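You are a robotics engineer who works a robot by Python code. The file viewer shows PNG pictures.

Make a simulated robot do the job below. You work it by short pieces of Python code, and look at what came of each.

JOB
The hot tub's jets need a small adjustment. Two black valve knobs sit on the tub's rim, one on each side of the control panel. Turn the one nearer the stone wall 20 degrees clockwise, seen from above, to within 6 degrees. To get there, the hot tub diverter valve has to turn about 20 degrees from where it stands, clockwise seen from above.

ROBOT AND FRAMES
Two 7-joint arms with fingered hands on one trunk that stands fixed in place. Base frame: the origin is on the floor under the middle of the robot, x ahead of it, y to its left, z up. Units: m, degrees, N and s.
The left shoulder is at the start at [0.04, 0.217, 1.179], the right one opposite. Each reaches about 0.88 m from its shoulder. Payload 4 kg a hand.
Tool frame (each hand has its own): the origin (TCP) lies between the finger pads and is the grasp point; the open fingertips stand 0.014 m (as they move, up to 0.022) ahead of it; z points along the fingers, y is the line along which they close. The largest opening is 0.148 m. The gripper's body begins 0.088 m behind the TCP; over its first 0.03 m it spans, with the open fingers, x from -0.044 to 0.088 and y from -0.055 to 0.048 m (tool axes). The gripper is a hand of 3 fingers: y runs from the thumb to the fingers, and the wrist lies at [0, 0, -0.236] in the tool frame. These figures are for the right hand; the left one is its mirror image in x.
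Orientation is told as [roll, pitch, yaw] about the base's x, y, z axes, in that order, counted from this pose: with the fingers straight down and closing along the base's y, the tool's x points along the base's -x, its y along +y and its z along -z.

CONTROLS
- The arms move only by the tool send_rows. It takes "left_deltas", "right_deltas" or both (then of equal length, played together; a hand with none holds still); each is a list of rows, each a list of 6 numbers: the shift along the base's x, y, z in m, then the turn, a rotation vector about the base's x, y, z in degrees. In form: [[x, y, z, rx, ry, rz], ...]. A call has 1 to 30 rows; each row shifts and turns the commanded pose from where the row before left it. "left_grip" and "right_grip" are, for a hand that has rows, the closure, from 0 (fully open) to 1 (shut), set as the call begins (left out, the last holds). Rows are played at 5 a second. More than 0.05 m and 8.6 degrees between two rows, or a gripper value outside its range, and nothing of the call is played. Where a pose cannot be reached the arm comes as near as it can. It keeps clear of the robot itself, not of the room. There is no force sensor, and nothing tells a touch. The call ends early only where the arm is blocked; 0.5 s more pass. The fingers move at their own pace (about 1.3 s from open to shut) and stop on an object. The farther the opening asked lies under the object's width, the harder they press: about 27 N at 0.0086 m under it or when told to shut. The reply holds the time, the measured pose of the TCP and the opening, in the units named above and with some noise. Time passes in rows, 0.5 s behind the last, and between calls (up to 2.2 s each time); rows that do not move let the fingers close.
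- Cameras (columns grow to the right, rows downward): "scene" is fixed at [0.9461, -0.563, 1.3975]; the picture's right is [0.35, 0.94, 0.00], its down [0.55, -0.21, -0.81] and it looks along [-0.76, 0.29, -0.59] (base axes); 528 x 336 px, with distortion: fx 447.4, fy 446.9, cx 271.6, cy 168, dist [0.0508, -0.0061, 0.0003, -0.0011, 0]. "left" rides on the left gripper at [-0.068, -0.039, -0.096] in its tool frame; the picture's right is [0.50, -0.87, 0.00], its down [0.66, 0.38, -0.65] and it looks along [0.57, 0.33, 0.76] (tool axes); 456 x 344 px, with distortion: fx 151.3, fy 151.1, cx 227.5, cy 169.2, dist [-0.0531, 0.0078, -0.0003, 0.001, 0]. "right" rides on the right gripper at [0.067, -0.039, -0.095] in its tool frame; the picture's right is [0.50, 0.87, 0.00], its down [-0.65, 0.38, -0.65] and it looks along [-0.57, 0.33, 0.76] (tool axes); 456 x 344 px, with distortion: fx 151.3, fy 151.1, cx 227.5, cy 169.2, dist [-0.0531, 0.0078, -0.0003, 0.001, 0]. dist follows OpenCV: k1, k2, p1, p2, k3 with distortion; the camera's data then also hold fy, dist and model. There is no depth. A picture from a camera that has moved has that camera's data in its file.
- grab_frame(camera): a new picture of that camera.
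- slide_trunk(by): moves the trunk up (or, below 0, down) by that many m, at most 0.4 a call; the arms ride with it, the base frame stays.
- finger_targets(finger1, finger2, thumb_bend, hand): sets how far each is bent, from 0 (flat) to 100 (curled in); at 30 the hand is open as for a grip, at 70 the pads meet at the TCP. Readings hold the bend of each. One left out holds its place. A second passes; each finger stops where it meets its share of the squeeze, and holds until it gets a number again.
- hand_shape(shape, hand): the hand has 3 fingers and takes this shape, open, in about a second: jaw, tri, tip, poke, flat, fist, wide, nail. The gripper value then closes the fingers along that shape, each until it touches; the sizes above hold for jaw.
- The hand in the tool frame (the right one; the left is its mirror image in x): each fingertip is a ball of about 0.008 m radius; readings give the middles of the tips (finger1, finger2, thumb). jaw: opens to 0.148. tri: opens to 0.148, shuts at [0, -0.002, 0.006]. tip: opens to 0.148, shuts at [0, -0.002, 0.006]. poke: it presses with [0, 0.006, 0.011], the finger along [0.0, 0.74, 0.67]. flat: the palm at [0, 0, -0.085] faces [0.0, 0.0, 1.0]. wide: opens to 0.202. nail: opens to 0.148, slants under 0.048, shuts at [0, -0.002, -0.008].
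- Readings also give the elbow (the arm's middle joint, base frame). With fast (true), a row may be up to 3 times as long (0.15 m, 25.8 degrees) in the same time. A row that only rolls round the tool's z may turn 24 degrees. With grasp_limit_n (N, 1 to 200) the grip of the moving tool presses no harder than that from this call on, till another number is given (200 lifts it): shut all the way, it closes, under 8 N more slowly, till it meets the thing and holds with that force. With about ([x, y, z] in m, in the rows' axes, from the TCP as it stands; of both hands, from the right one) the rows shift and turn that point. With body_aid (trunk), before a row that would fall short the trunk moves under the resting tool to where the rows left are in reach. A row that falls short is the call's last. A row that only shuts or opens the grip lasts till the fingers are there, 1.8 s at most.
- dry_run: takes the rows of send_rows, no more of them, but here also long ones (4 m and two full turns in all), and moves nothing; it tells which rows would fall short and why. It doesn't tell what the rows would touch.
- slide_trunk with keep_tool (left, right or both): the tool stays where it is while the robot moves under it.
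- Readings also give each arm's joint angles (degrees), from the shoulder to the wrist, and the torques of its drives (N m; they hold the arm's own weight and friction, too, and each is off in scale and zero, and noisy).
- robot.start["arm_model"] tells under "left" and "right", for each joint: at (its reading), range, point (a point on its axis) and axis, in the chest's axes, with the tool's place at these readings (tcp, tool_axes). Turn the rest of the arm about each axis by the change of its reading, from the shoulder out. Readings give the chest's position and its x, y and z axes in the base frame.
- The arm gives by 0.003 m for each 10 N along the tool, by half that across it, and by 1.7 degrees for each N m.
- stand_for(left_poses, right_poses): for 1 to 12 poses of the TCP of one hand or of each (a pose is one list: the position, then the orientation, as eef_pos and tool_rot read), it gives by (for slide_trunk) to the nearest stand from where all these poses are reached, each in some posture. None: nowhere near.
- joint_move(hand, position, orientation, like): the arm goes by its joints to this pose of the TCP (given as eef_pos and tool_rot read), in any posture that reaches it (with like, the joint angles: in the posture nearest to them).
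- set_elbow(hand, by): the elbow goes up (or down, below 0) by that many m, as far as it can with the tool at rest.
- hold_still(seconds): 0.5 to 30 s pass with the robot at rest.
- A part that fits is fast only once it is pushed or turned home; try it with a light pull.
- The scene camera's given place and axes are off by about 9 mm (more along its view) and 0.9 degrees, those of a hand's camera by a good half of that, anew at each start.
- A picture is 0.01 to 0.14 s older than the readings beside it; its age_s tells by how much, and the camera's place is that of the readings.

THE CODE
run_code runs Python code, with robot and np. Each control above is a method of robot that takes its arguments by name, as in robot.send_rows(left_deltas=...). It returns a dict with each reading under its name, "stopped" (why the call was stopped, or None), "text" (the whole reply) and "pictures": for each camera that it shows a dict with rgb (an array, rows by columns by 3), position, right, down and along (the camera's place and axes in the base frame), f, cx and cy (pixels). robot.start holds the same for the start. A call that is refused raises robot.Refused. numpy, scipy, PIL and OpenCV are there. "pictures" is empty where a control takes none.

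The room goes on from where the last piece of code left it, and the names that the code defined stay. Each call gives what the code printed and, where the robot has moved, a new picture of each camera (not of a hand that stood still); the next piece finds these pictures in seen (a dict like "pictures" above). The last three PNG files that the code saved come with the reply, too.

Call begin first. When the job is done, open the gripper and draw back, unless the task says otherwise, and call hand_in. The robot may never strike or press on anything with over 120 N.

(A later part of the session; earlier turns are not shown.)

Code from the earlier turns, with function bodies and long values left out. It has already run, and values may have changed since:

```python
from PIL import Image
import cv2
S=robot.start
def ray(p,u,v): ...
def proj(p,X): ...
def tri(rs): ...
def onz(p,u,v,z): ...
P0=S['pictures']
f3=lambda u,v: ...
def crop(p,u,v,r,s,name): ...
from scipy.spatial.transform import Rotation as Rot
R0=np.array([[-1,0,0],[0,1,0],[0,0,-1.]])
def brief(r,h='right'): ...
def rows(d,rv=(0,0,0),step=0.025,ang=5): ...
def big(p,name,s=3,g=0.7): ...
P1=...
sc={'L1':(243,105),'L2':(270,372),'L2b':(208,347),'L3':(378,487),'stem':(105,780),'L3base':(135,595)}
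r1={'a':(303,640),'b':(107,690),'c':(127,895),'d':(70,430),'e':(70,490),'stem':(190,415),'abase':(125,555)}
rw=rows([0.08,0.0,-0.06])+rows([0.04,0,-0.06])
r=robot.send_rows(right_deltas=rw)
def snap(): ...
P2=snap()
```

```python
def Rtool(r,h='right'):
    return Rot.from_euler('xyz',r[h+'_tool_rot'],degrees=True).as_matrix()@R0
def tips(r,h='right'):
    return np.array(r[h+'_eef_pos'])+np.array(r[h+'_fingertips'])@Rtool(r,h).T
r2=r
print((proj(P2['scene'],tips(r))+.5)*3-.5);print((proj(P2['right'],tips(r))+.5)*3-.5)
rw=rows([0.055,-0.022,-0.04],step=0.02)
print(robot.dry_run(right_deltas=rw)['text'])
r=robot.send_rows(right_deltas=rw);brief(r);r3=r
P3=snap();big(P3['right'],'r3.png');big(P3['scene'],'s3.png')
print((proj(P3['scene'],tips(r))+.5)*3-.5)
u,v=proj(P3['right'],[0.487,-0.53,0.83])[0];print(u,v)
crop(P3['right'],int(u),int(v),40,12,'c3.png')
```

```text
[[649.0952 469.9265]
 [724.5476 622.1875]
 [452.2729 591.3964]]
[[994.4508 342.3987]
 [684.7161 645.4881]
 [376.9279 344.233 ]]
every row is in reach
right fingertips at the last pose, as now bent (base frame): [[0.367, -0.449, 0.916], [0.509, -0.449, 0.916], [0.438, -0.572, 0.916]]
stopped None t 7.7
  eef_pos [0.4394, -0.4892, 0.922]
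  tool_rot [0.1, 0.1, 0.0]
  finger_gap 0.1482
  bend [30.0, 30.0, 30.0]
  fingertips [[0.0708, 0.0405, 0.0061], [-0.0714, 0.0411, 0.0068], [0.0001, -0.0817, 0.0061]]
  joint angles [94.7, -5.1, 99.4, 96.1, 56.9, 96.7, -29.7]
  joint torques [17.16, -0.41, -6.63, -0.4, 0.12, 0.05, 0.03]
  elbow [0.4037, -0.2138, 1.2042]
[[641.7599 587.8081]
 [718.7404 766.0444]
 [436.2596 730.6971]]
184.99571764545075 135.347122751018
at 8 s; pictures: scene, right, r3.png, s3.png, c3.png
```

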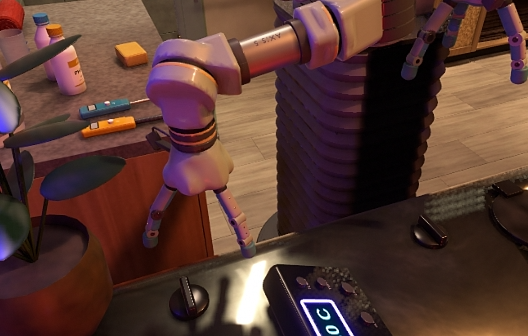

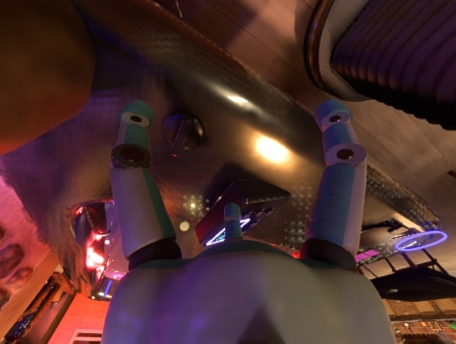

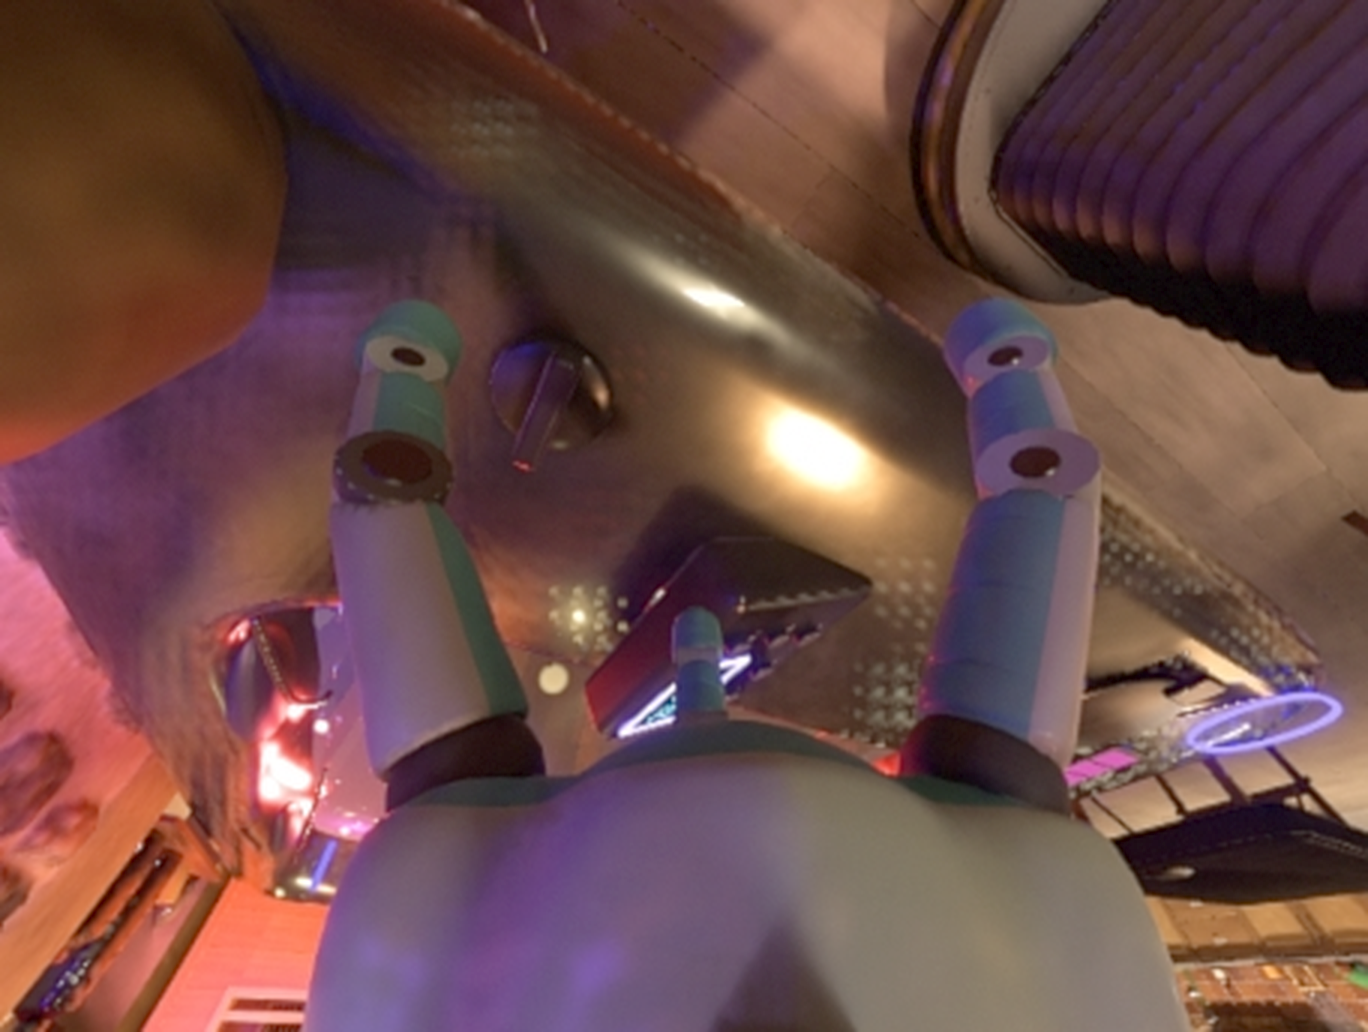

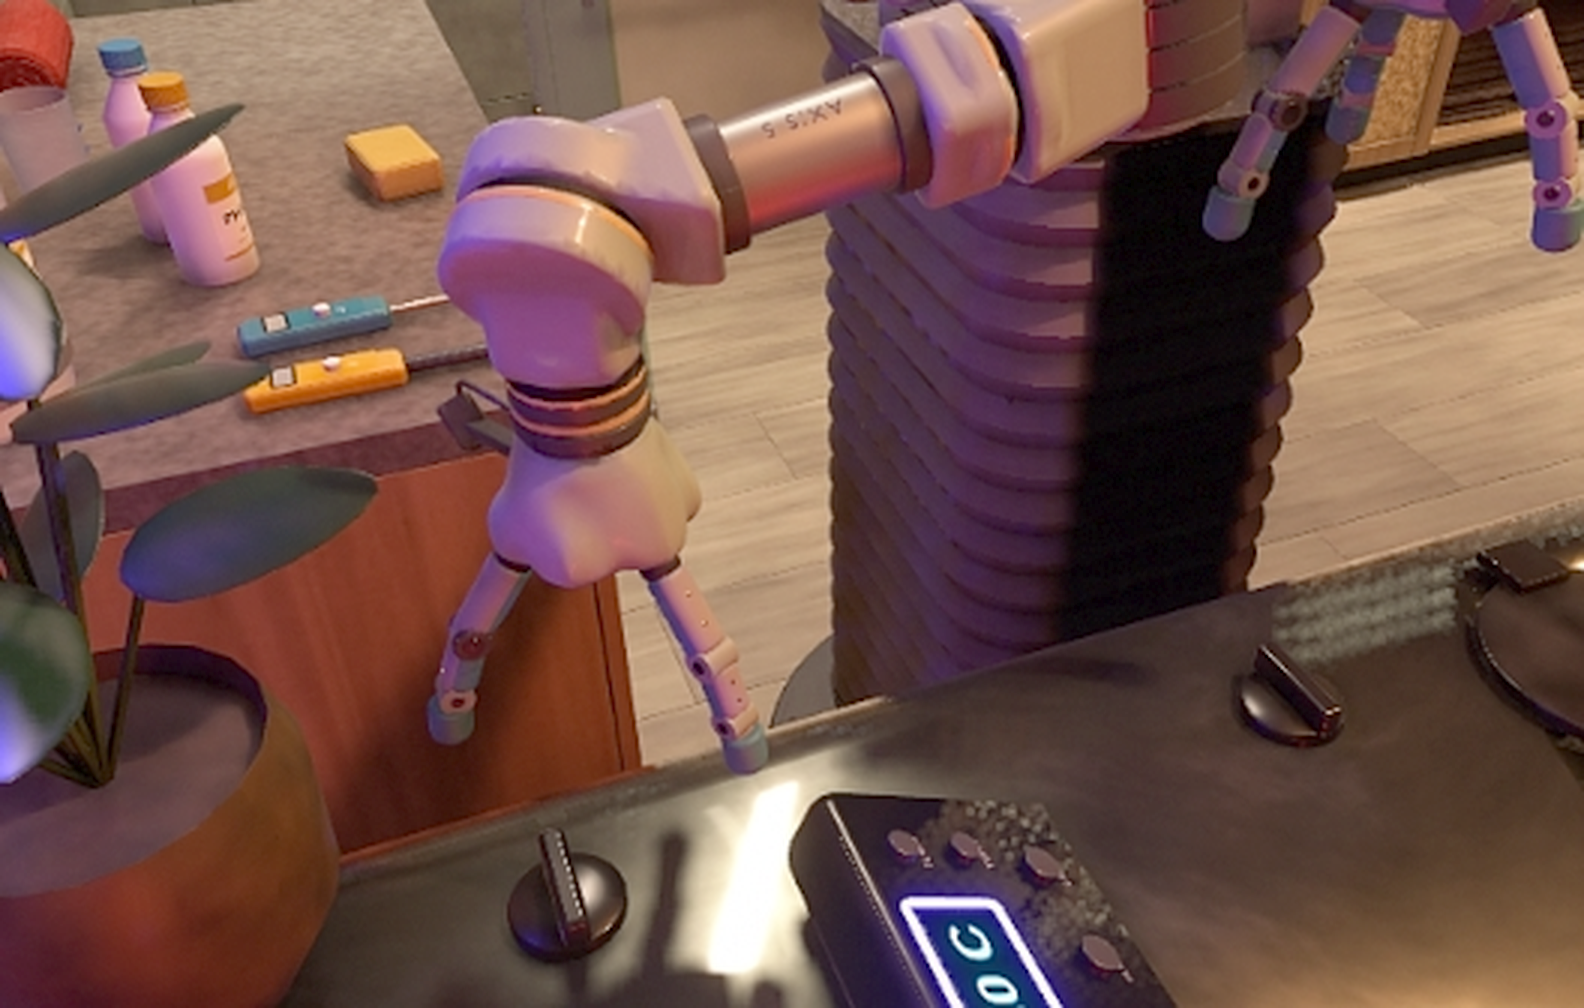

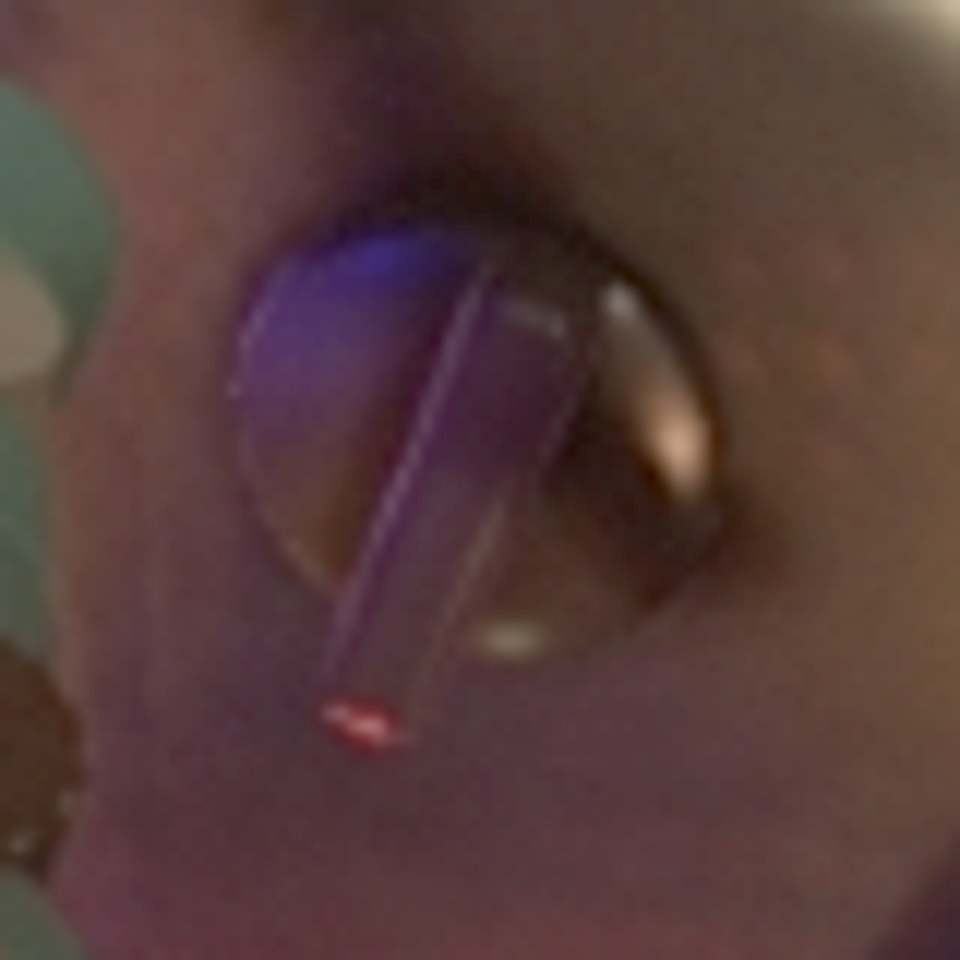

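```python
r=robot.send_rows(right_deltas=[[0]*6]*5,right_grip=0.65);brief(r);r4=r
P4=snap()
def mark(p,pts,name,box=None,s=6,g=0.65,extra=None):
    H,W=p['rgb'].shape[:2]
    box=box or (0,0,W,H)
    a=p['rgb'][box[1]:box[3],box[0]:box[2]]
    a=cv2.resize(a,None,fx=s,fy=s,interpolation=cv2.INTER_CUBIC)
    a=((a/255.)**g*255).astype(np.uint8).copy()
    if pts is not None:
        for u,v in proj(p,pts):
            cv2.circle(a,(int(round((u-box[0]+.5)*s-.5)),int(round((v-box[1]+.5)*s-.5))),2,(255,255,0),-1)
    Image.fromarray(a).save(name)
mark(P4['scene'],tips(r4),'a.png',(130,180,270,330),7)
mark(P3['scene'],tips(r3),'b.png',(130,180,270,330),7)
mark(P4['right'],tips(r4),'c.png',(120,80,340,250),5)
```

```text
stopped None t 10.4
  eef_pos [0.4394, -0.4892, 0.9222]
  tool_rot [0.0, 0.0, 0.0]
  finger_gap 0.0512
  bend [56.0, 56.0, 56.0]
  fingertips [[0.0287, 0.0166, 0.0052], [-0.0289, 0.0171, 0.0066], [-0.0004, -0.033, 0.0068]]
  joint angles [94.7, -5.1, 99.3, 96.2, 57.0, 96.7, -29.7]
  joint torques [17.91, -0.55, -6.18, -0.49, 0.08, -0.02, 0.06]
  elbow [0.4037, -0.2138, 1.2042]
at 10 s; pictures: scene, right, a.png, b.png, c.png
```

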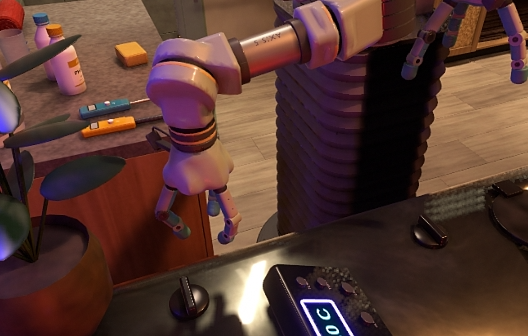

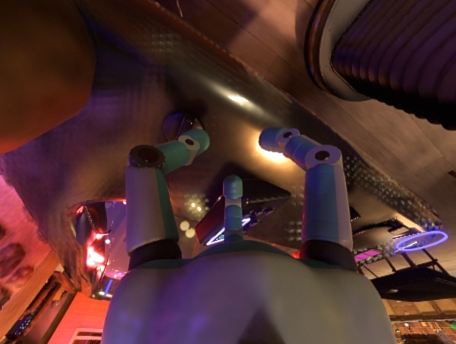

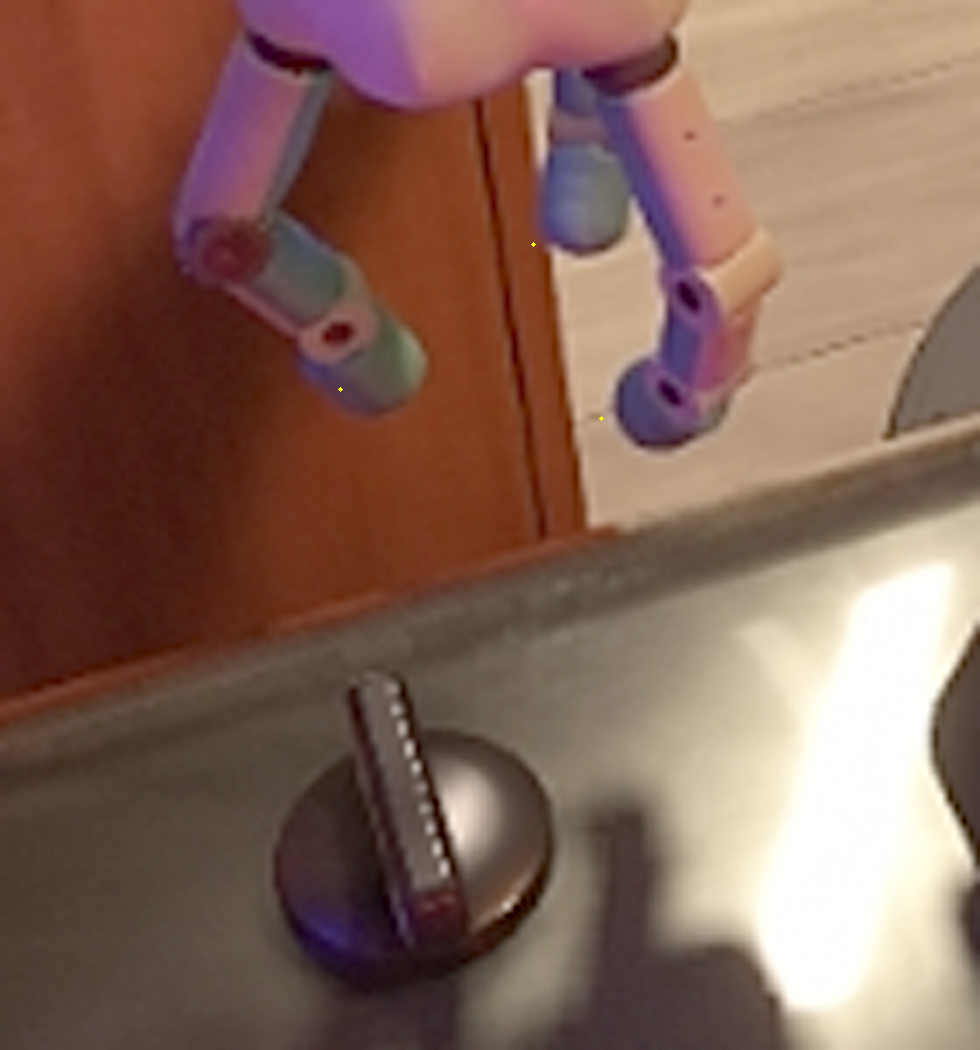

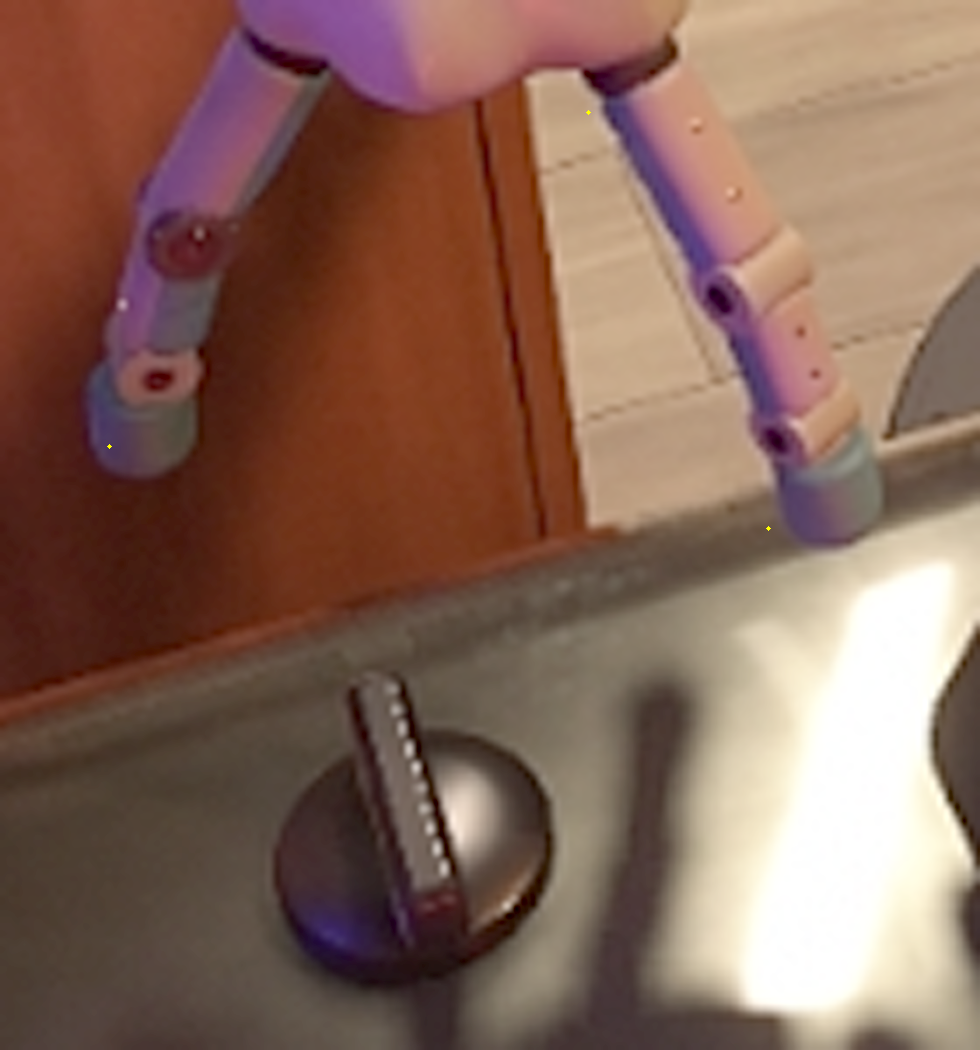

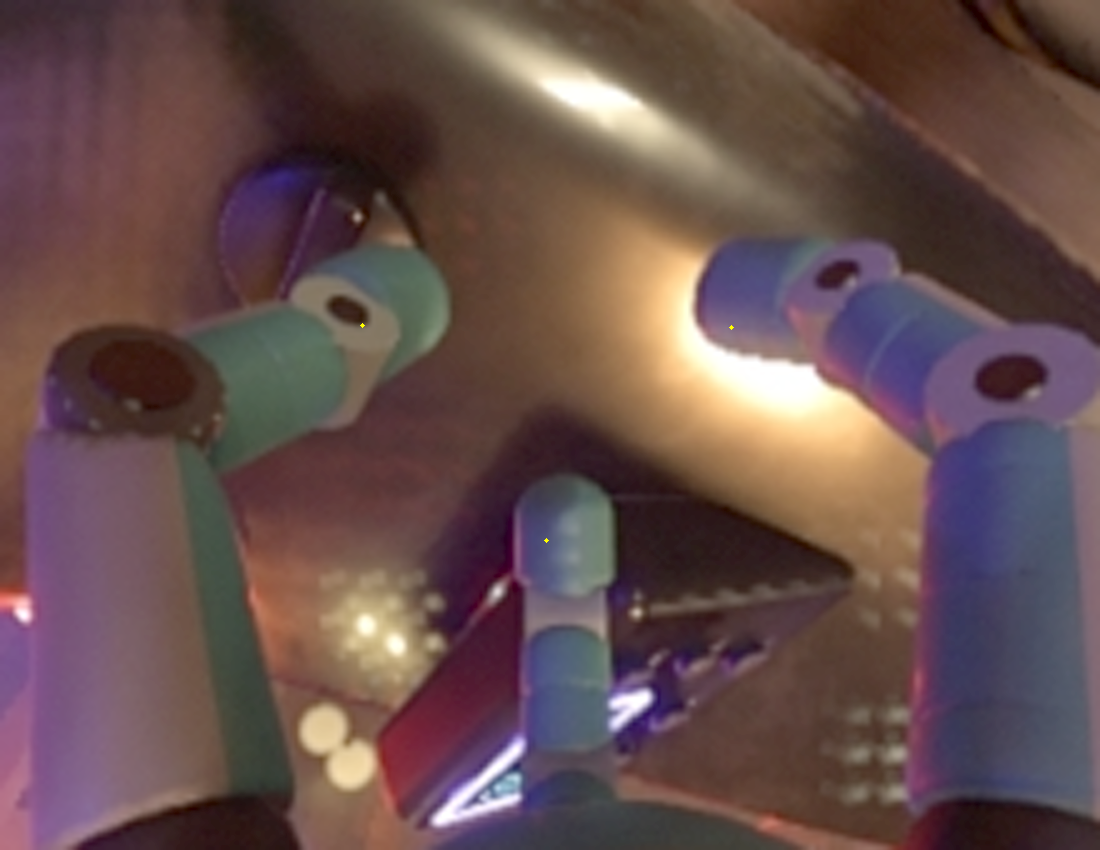

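```python
from scipy.optimize import least_squares
def fc(box,s): return lambda u,v:(box[0]+(u+.5)/s-.5,box[1]+(v+.5)/s-.5)
c7=fc((130,180),7);c5=fc((120,80),5);c14=fc((157,266),14);c12=fc((144,95),12)
def corr(p,x):
    M=np.c_[p['right'],p['down'],p['along']]
    M2=M@Rot.from_rotvec(x[3:6]).as_matrix()
    q=dict(p);q['position']=p['position']+M@x[:3];q['right'],q['down'],q['along']=M2.T
    return q
T0=tips(S);TL=tips(S,'left');T2=tips(r2);T3=tips(r3);T4=tips(r4)
known=[('s',P0['scene'],T4[2],c7(383,370)),('s',P0['scene'],T4[0],c7(584,212)),('s',P0['scene'],T4[1],c7(659,406)),
('s',P0['scene'],T3[2],c7(141,433)),('s',P0['scene'],T3[1],c7(832,503)),
('s',P0['scene'],T2[2],f3(466,580)),('s',P0['scene'],T2[1],f3(750,605)),
('s',P0['scene'],T0[2],f3(130,226)),('s',P0['scene'],T0[1],f3(386,241)),
('s',P0['scene'],TL[2],f3(1226,218)),('s',P0['scene'],TL[0],f3(1556,227)),('s',P0['scene'],TL[1],f3(1346,124)),
('h',P4['right'],T4[2],c5(395,298)),('h',P4['right'],T4[0],c5(750,297)),('h',P4['right'],T4[1],c5(565,520)),
('h',P3['right'],T3[2],f3(410,338)),('h',P3['right'],T3[0],f3(997,338)),('h',P3['right'],T3[1],f3(697,628))]
unk=[('s',P0['scene'],0,c14(490,580)),('s',P0['scene'],1,c14(375,155)),('s',P0['scene'],2,c14(448,505)),
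('h',P3['right'],0,c12(365,722)),('h',P3['right'],1,c12(530,315)),('h',P3['right'],2,c12(478,435)),
('h',P2['right'],0,f3(482,478)),('h',P2['right'],1,f3(506,398)),('h',P2['right'],2,f3(503,419)),
('h',P1['right'],0,f3(496,488)),('h',P1['right'],2,f3(510,454)),('h',P0['right'],2,f3(585,560)),
('s',P0['scene'],3,f3(378,487)),('h',P1['right'],3,f3(303,640)),
('s',P0['scene'],4,f3(567,338)),('h',P0['right'],4,f3(1038,235))]
def res(x,show=False):
    c={'s':x[:6],'h':x[6:12]};X=x[12:].reshape(-1,3);o=[]
    for k,p,Y,uv in known:
        e=proj(corr(p,c[k]),Y)[0]-uv;o+=list(e/1.2)
        if show:print(k,e)
    for k,p,i,uv in unk:
        e=proj(corr(p,c[k]),X[i])[0]-uv;o+=list(e/0.8)
        if show:print(k,i,e)
    o+=list(x[:3]/0.007)+list(x[3:6]/np.radians(.7))+list(x[6:9]/0.004)+list(x[9:12]/np.radians(.4))
    o.append((X[0,2]-X[1,2])/0.0005)
    return np.array(o)
x0=np.r_[np.zeros(12),.52,-.53,.845,.46,-.53,.845,.49,-.53,.82,.44,-.57,1.06,.04,-.43,.89]
sol=least_squares(res,x0,x_scale=0.01);res(sol.x,True)
cs,ch=sol.x[:6],sol.x[6:12];X=sol.x[12:].reshape(-1,3)
print(cs,ch);print(X);print('mid',(X[0]+X[1])/2,'yaw',np.degrees(np.arctan2(*(X[0]-X[1])[[1,0]])))
print(np.sqrt(np.diag(np.linalg.inv(sol.jac.T@sol.jac)))[12:].reshape(-1,3))
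```

```text
s [ 0.3993 -0.2781]
s [-0.8567  0.6908]
s [-1.0097 -1.9036]
s [ 1.4292 -0.5823]
s [-0.9394 -0.0619]
s [0.5995 0.468 ]
s [-1.2105  1.0676]
s [ 0.608  -0.5457]
s [-0.731   0.2826]
s [ 1.4216 -0.3794]
s [-0.9308  0.8626]
s [0.4624 0.5297]
h [-0.2653  1.074 ]
h [-0.3971  1.7752]
h [ 0.2519 -0.5915]
h [ 0.6002 -0.9811]
h [-0.0502 -1.4472]
h [-0.2687  1.3078]
s 0 [ 0.7394 -0.1353]
s 1 [0.1068 0.1559]
s 2 [ 0.363  -0.0895]
h 0 [ 0.3544 -0.0539]
h 1 [ 0.3929 -0.2999]
h 2 [0.2457 0.1108]
h 0 [-0.9052 -0.5931]
h 1 [-0.4982  0.2856]
h 2 [-0.4979  0.0693]
h 0 [-0.6055  0.4974]
h 2 [-0.653 -0.085]
h 2 [ 0.3671 -0.6791]
s 3 [-0.6966 -0.0463]
h 3 [0.7225 0.2467]
s 4 [-0.2149  0.247 ]
h 4 [0.2033 0.1349]
[-0.0065  0.0036  0.0158 -0.0079 -0.0065  0.017 ] [-0.0028  0.0045 -0.0049  0.0016 -0.0089 -0.0025]
[[ 0.52   -0.5373  0.847 ]
 [ 0.4618 -0.5378  0.847 ]
 [ 0.4912 -0.5387  0.8241]
 [ 0.4519 -0.5779  1.067 ]
 [ 0.0356 -0.4306  0.8861]]
mid [ 0.4909 -0.5375  0.847 ] yaw 0.5054827766847209
[[0.0011 0.0009 0.0012]
 [0.001  0.0008 0.0012]
 [0.0011 0.0009 0.0016]
 [0.0021 0.001  0.0012]
 [0.0019 0.002  0.0031]]
at 10 s; pictures: none, as the robot has not moved
```

```python
def goto(r,pos,eul,step=0.012,ang=3,**kw):
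    d=np.array(pos)-np.array(r['right_eef_pos'])
    rv=(Rot.from_euler('xyz',eul,degrees=True)*Rot.from_euler('xyz',r['right_tool_rot'],degrees=True).inv()).as_rotvec(degrees=True)
    rw=rows(d,rv,step,ang)
    t=robot.dry_run(right_deltas=rw)['text']
    assert 'every row is in reach' in t,t
    return robot.send_rows(right_deltas=rw,**kw)
r=goto(r,[0.468,-0.505,0.892],[-7,0,0.5])
r=goto(r,[0.491,-0.535,0.872],[-7,0,0.5]);brief(r);r5=r
def snapc():
    P=snap();return {'scene':corr(P['scene'],cs),'right':corr(P['right'],ch)}
P5=snapc();print(tips(r))
mark(P5['scene'],np.r_[tips(r),X[:3]],'a.png',(60,60,300,336),4)
mark(P5['right'],np.r_[tips(r),X[:3]],'c.png',(140,80,320,230),6)
```

```text
stopped None t 13.4
  eef_pos [0.4911, -0.5372, 0.8715]
  tool_rot [-7.0, -0.1, 0.8]
  finger_gap 0.0512
  bend [56.0, 56.0, 56.0]
  fingertips [[0.0287, 0.0166, 0.0052], [-0.0289, 0.0171, 0.0066], [-0.0004, -0.033, 0.0068]]
  joint angles [92.5, 0.5, 106.8, 79.8, 61.1, 79.1, -12.1]
  joint torques [18.49, -0.16, -5.88, -0.62, 0.14, -0.14, 0.01]
  elbow [0.405, -0.2479, 1.1829]
[[ 0.4622 -0.5218  0.8643]
 [ 0.5198 -0.5206  0.8629]
 [ 0.492  -0.5708  0.8688]]
at 13 s; pictures: scene, right, a.png, c.png
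```

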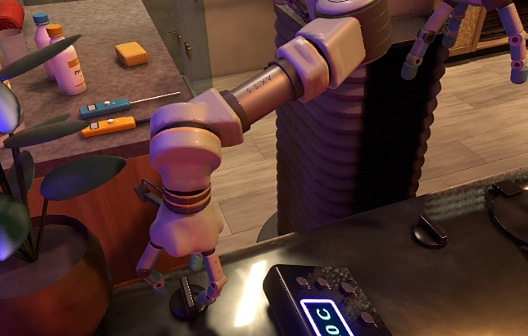

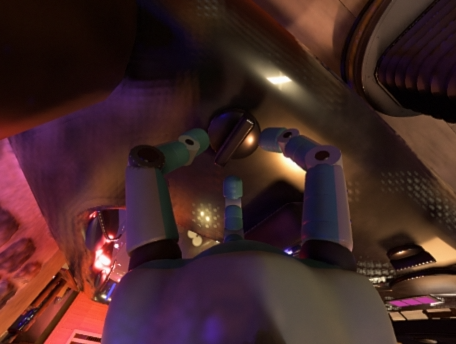

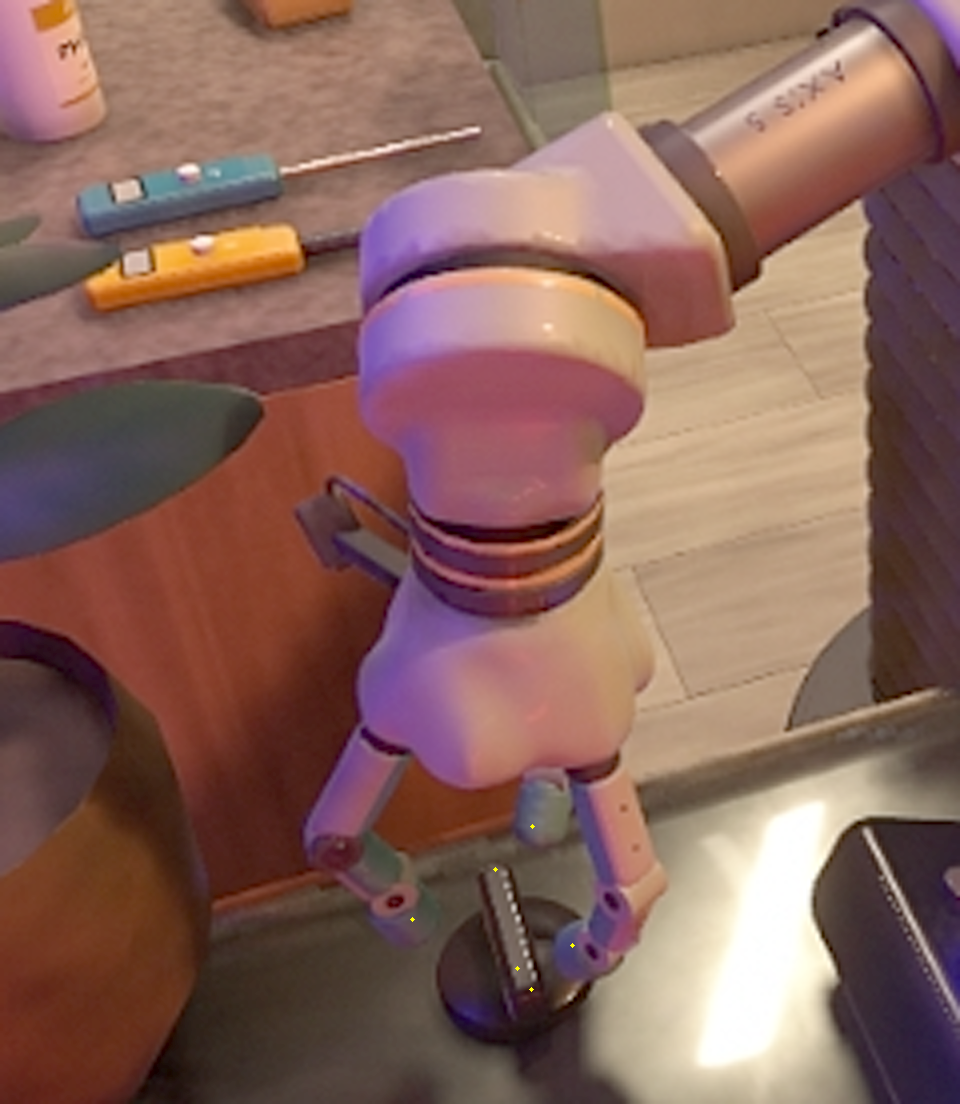

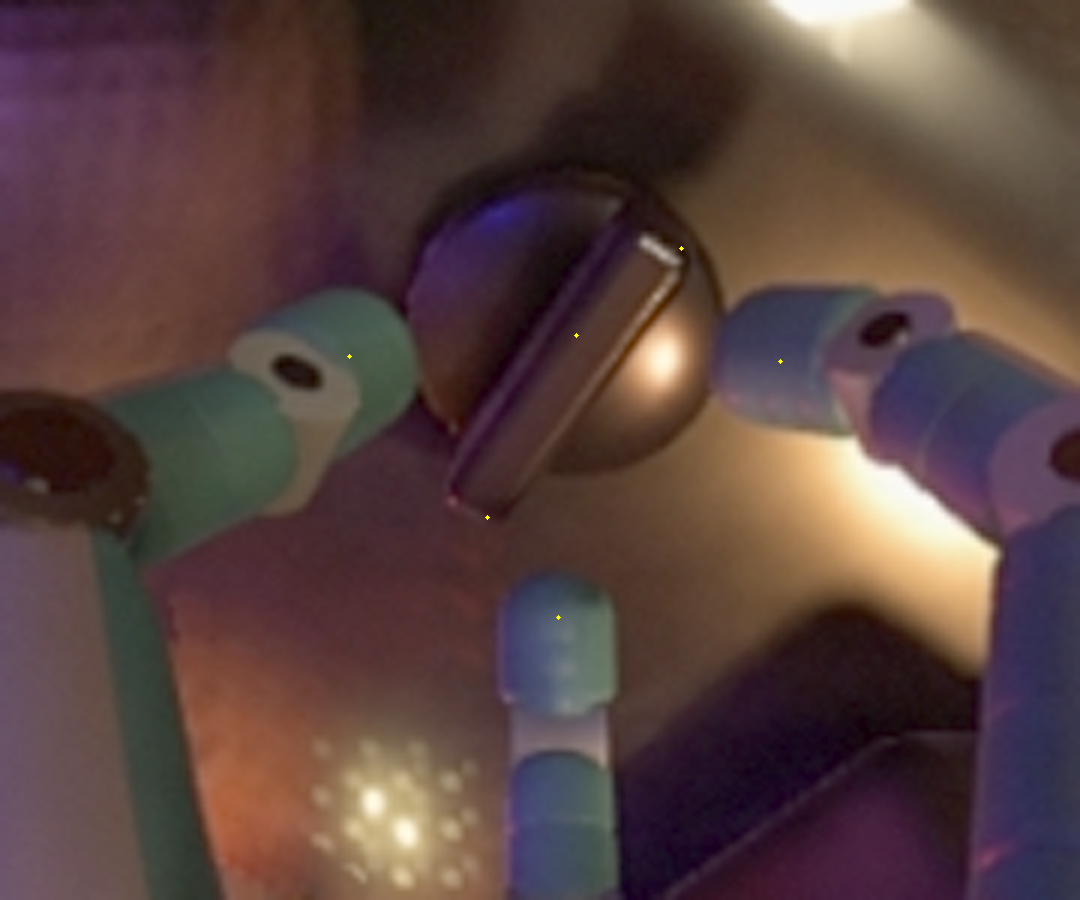

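```python
P5raw=snap()
c6=fc((140,80),6)
unk+=[('h',P5raw['right'],0,c6(473,508)),('h',P5raw['right'],1,c6(661,249)),('h',P5raw['right'],2,c6(566,323))]
sol=least_squares(res,sol.x,x_scale=0.01)
cs,ch=sol.x[:6],sol.x[6:12];X=sol.x[12:].reshape(-1,3)
print(cs,ch);print(X);print('mid',(X[0]+X[1])/2,'yaw',np.degrees(np.arctan2(*(X[0]-X[1])[[1,0]])))
def rect(p,z,C,half=0.05,n=600,g=0.6):
    # top view: up = +x, left = +y
    t=np.linspace(half,-half,n)
    xx,yy=np.meshgrid(C[0]+t,C[1]+t,indexing='ij')
    uv=proj(p,np.c_[xx.ravel(),yy.ravel(),np.full(n*n,z)]).reshape(n,n,2).astype(np.float32)
    a=cv2.remap(p['rgb'],uv[...,0],uv[...,1],cv2.INTER_CUBIC)
    return ((a/255.)**g*255).astype(np.uint8)
C=(X[0]+X[1])/2
def withline(a,ang):
    a=a.copy();n=a.shape[0];d=np.array([-np.sin(np.radians(ang)),-np.cos(np.radians(ang))])
    for s in np.linspace(-.48*n,.48*n,40):
        q=(n-1)/2+d*s;cv2.circle(a,(int(round(q[0])),int(round(q[1]))),1,(0,255,0),-1)
    return a
Image.fromarray(np.hstack([withline(rect(corr(P3['scene'],cs),C[2],C),0),withline(rect(corr(P5raw['right'],ch),C[2],C),0)])).save('top0.png')
r=goto(r,[C[0],C[1]+0.0045,0.853],[-7,0,0.5],step=0.006);brief(r);r6=r
P6=snapc();print(tips(r))
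mark(P6['scene'],np.r_[tips(r),X[:3]],'a.png',(130,230,250,336),8)
mark(P6['right'],np.r_[tips(r),X[:3]],'c.png',(140,80,320,230),6)
```

```text
[-0.0069  0.0012  0.0143 -0.0119 -0.0061  0.0176] [-0.0019  0.0052 -0.0054  0.0053 -0.014  -0.0033]
[[ 0.5205 -0.5388  0.8462]
 [ 0.4629 -0.5389  0.8463]
 [ 0.4913 -0.5402  0.823 ]
 [ 0.452  -0.5785  1.0677]
 [ 0.0352 -0.4306  0.8846]]
mid [ 0.4917 -0.5388  0.8462] yaw 0.15595256285659426
stopped None t 14.8
  eef_pos [0.4908, -0.5335, 0.8538]
  tool_rot [-6.9, -0.1, 0.3]
  finger_gap 0.0512
  bend [56.0, 56.0, 56.0]
  fingertips [[0.0287, 0.0166, 0.0052], [-0.0289, 0.0171, 0.0066], [-0.0004, -0.033, 0.0068]]
  joint angles [90.3, 0.7, 108.2, 78.8, 63.3, 77.0, -10.5]
  joint torques [18.16, 0.44, -5.83, -0.79, 0.09, -0.13, -0.02]
  elbow [0.4052, -0.2491, 1.1735]
[[ 0.462  -0.5178  0.8466]
 [ 0.5196 -0.5172  0.8452]
 [ 0.4914 -0.5671  0.851 ]]
at 15 s; pictures: scene, right, top0.png, a.png, c.png
```

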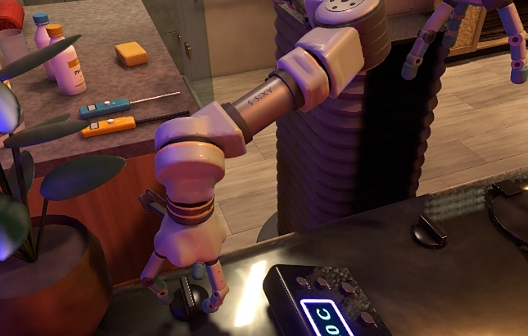

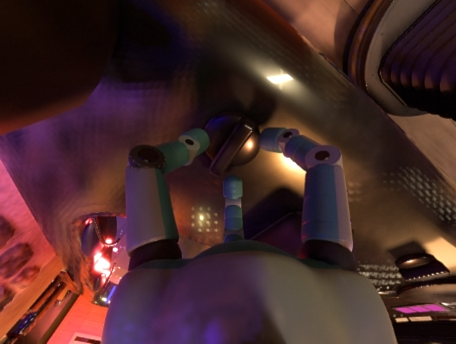

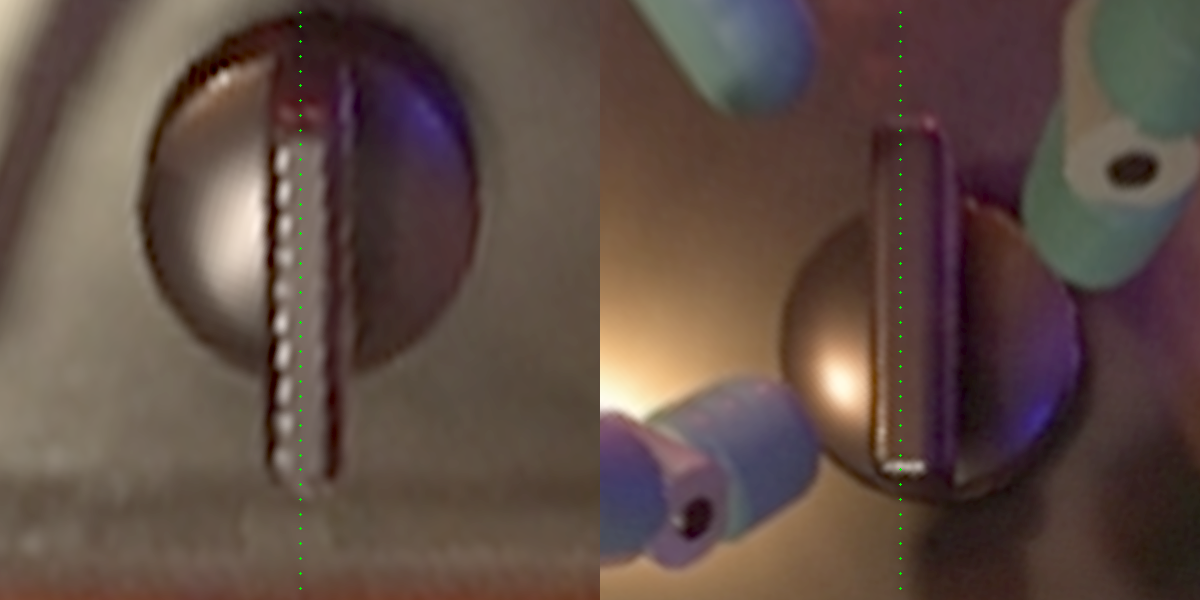

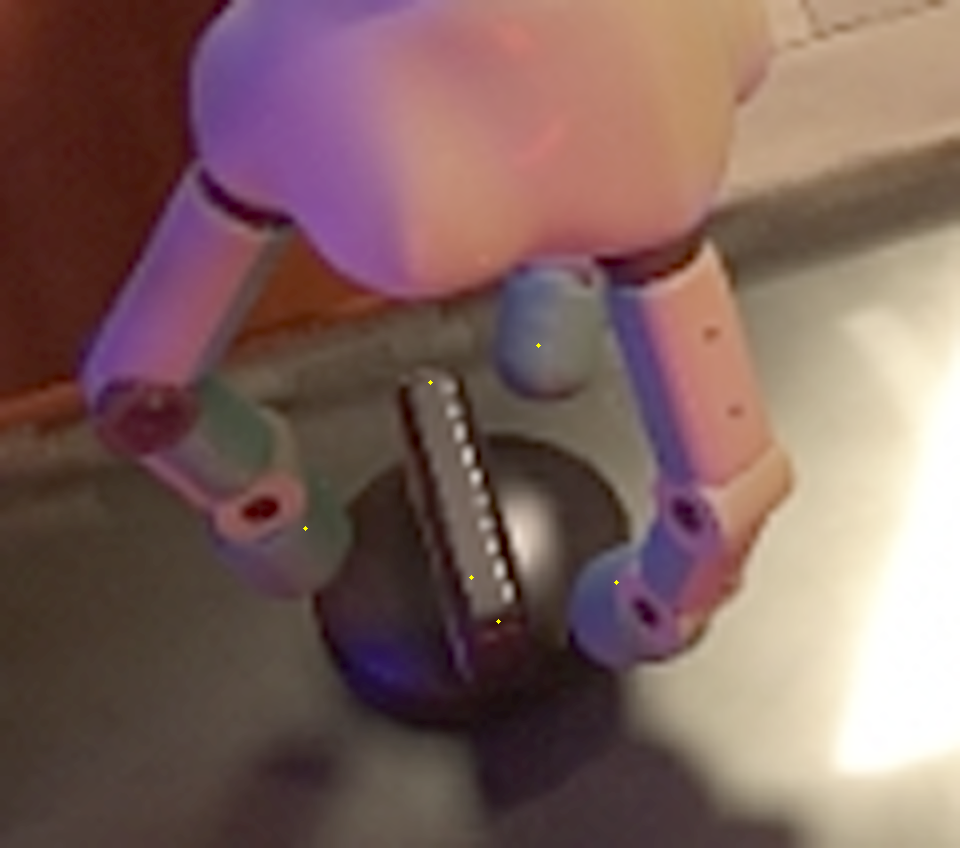

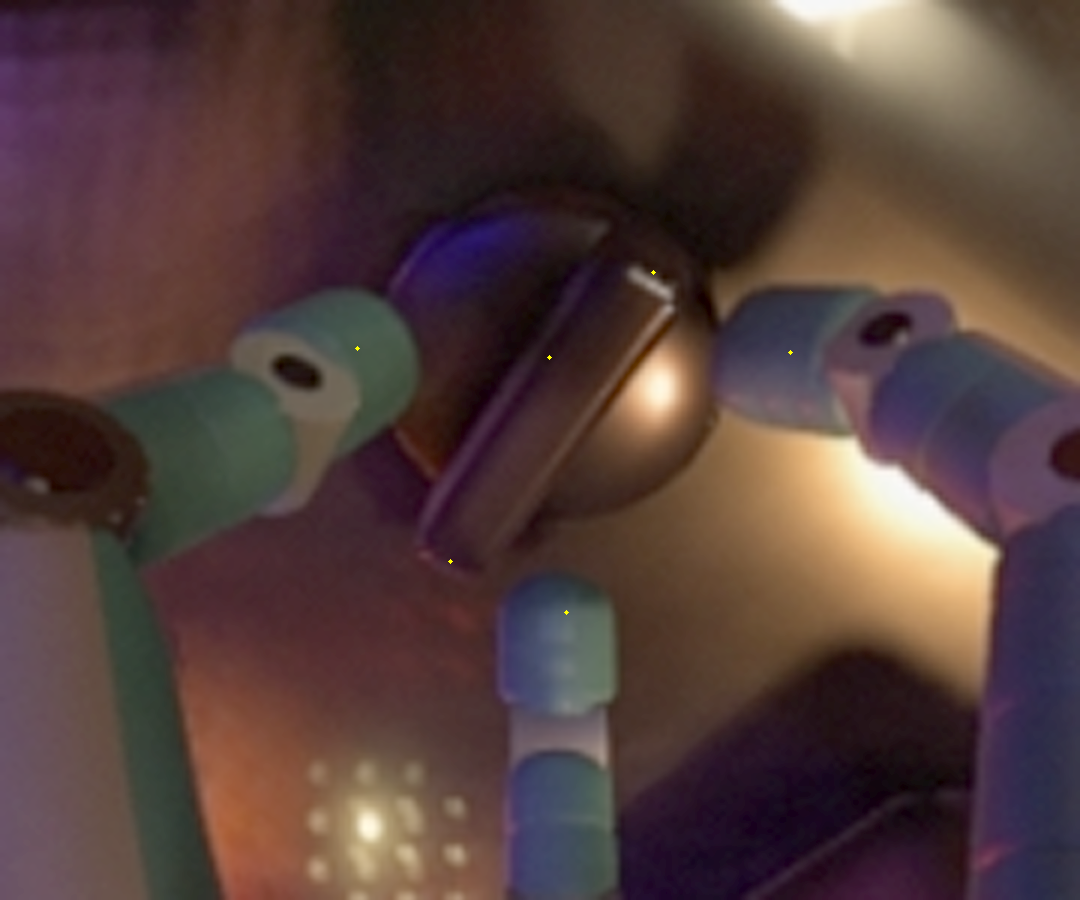

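```python
r=robot.send_rows(right_deltas=[[0.0003,-0.0002,-0.0045,0,0,-0.15]]*2);brief(r)
r=robot.send_rows(right_deltas=[[0]*6]*3,right_grip=0.74);brief(r)
r=robot.send_rows(right_deltas=[[0]*6]*6,right_grip=1.0,grasp_limit_n=18);brief(r);r7=r
P7=snapc();print(tips(r))
mark(P7['scene'],np.r_[tips(r),X[:3]],'a.png',(130,230,250,336),8)
mark(P7['right'],np.r_[tips(r),X[:3]],'c.png',(140,80,320,230),6)
Image.fromarray(np.hstack([withline(rect(P7['scene'],C[2],C),0),withline(rect(P7['right'],C[2],C),0)])).save('top.png')
```

```text
stopped None t 15.7
  eef_pos [0.4931, -0.534, 0.8443]
  tool_rot [-6.9, 0.0, 0.3]
  finger_gap 0.0512
  bend [56.0, 56.0, 56.0]
  fingertips [[0.0287, 0.0166, 0.0052], [-0.0289, 0.0171, 0.0066], [-0.0004, -0.033, 0.0068]]
  joint angles [89.2, 0.9, 108.4, 78.1, 64.2, 76.6, -10.1]
  joint torques [18.6, 0.14, -5.99, -0.94, 0.1, -0.19, 0.09]
  elbow [0.4065, -0.2514, 1.1655]
stopped None t 17.5
  eef_pos [0.4927, -0.534, 0.8444]
  tool_rot [-6.8, -0.1, 0.4]
  finger_gap 0.0391
  bend [58.0, 59.0, 60.0]
  fingertips [[0.0275, 0.0145, 0.0074], [-0.0237, 0.0141, 0.0058], [-0.0002, -0.0278, 0.0059]]
  joint angles [89.3, 0.8, 108.4, 78.2, 64.2, 76.6, -10.1]
  joint torques [19.4, -0.55, -6.1, -0.13, 0.2, -0.16, 0.05]
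  elbow [0.4036, -0.2472, 1.1702]
stopped None t 19.2
  eef_pos [0.4913, -0.5355, 0.8463]
  tool_rot [-7.3, 0.0, -0.1]
  finger_gap 0.0219
  bend [71.0, 71.0, 66.0]
  fingertips [[0.0076, 0.0093, -0.0003], [-0.0056, 0.0087, -0.0004], [-0.0004, -0.0145, 0.0056]]
  joint angles [89.2, 0.8, 108.1, 78.1, 64.2, 76.5, -9.5]
  joint torques [17.75, -2.52, -3.73, -0.36, 0.31, 0.88, 0.03]
  elbow [0.4036, -0.2472, 1.1702]
[[ 0.4837 -0.5262  0.8454]
 [ 0.4969 -0.5268  0.8456]
 [ 0.4917 -0.5506  0.8426]]
at 19 s; pictures: scene, right, a.png, c.png, top.png
```

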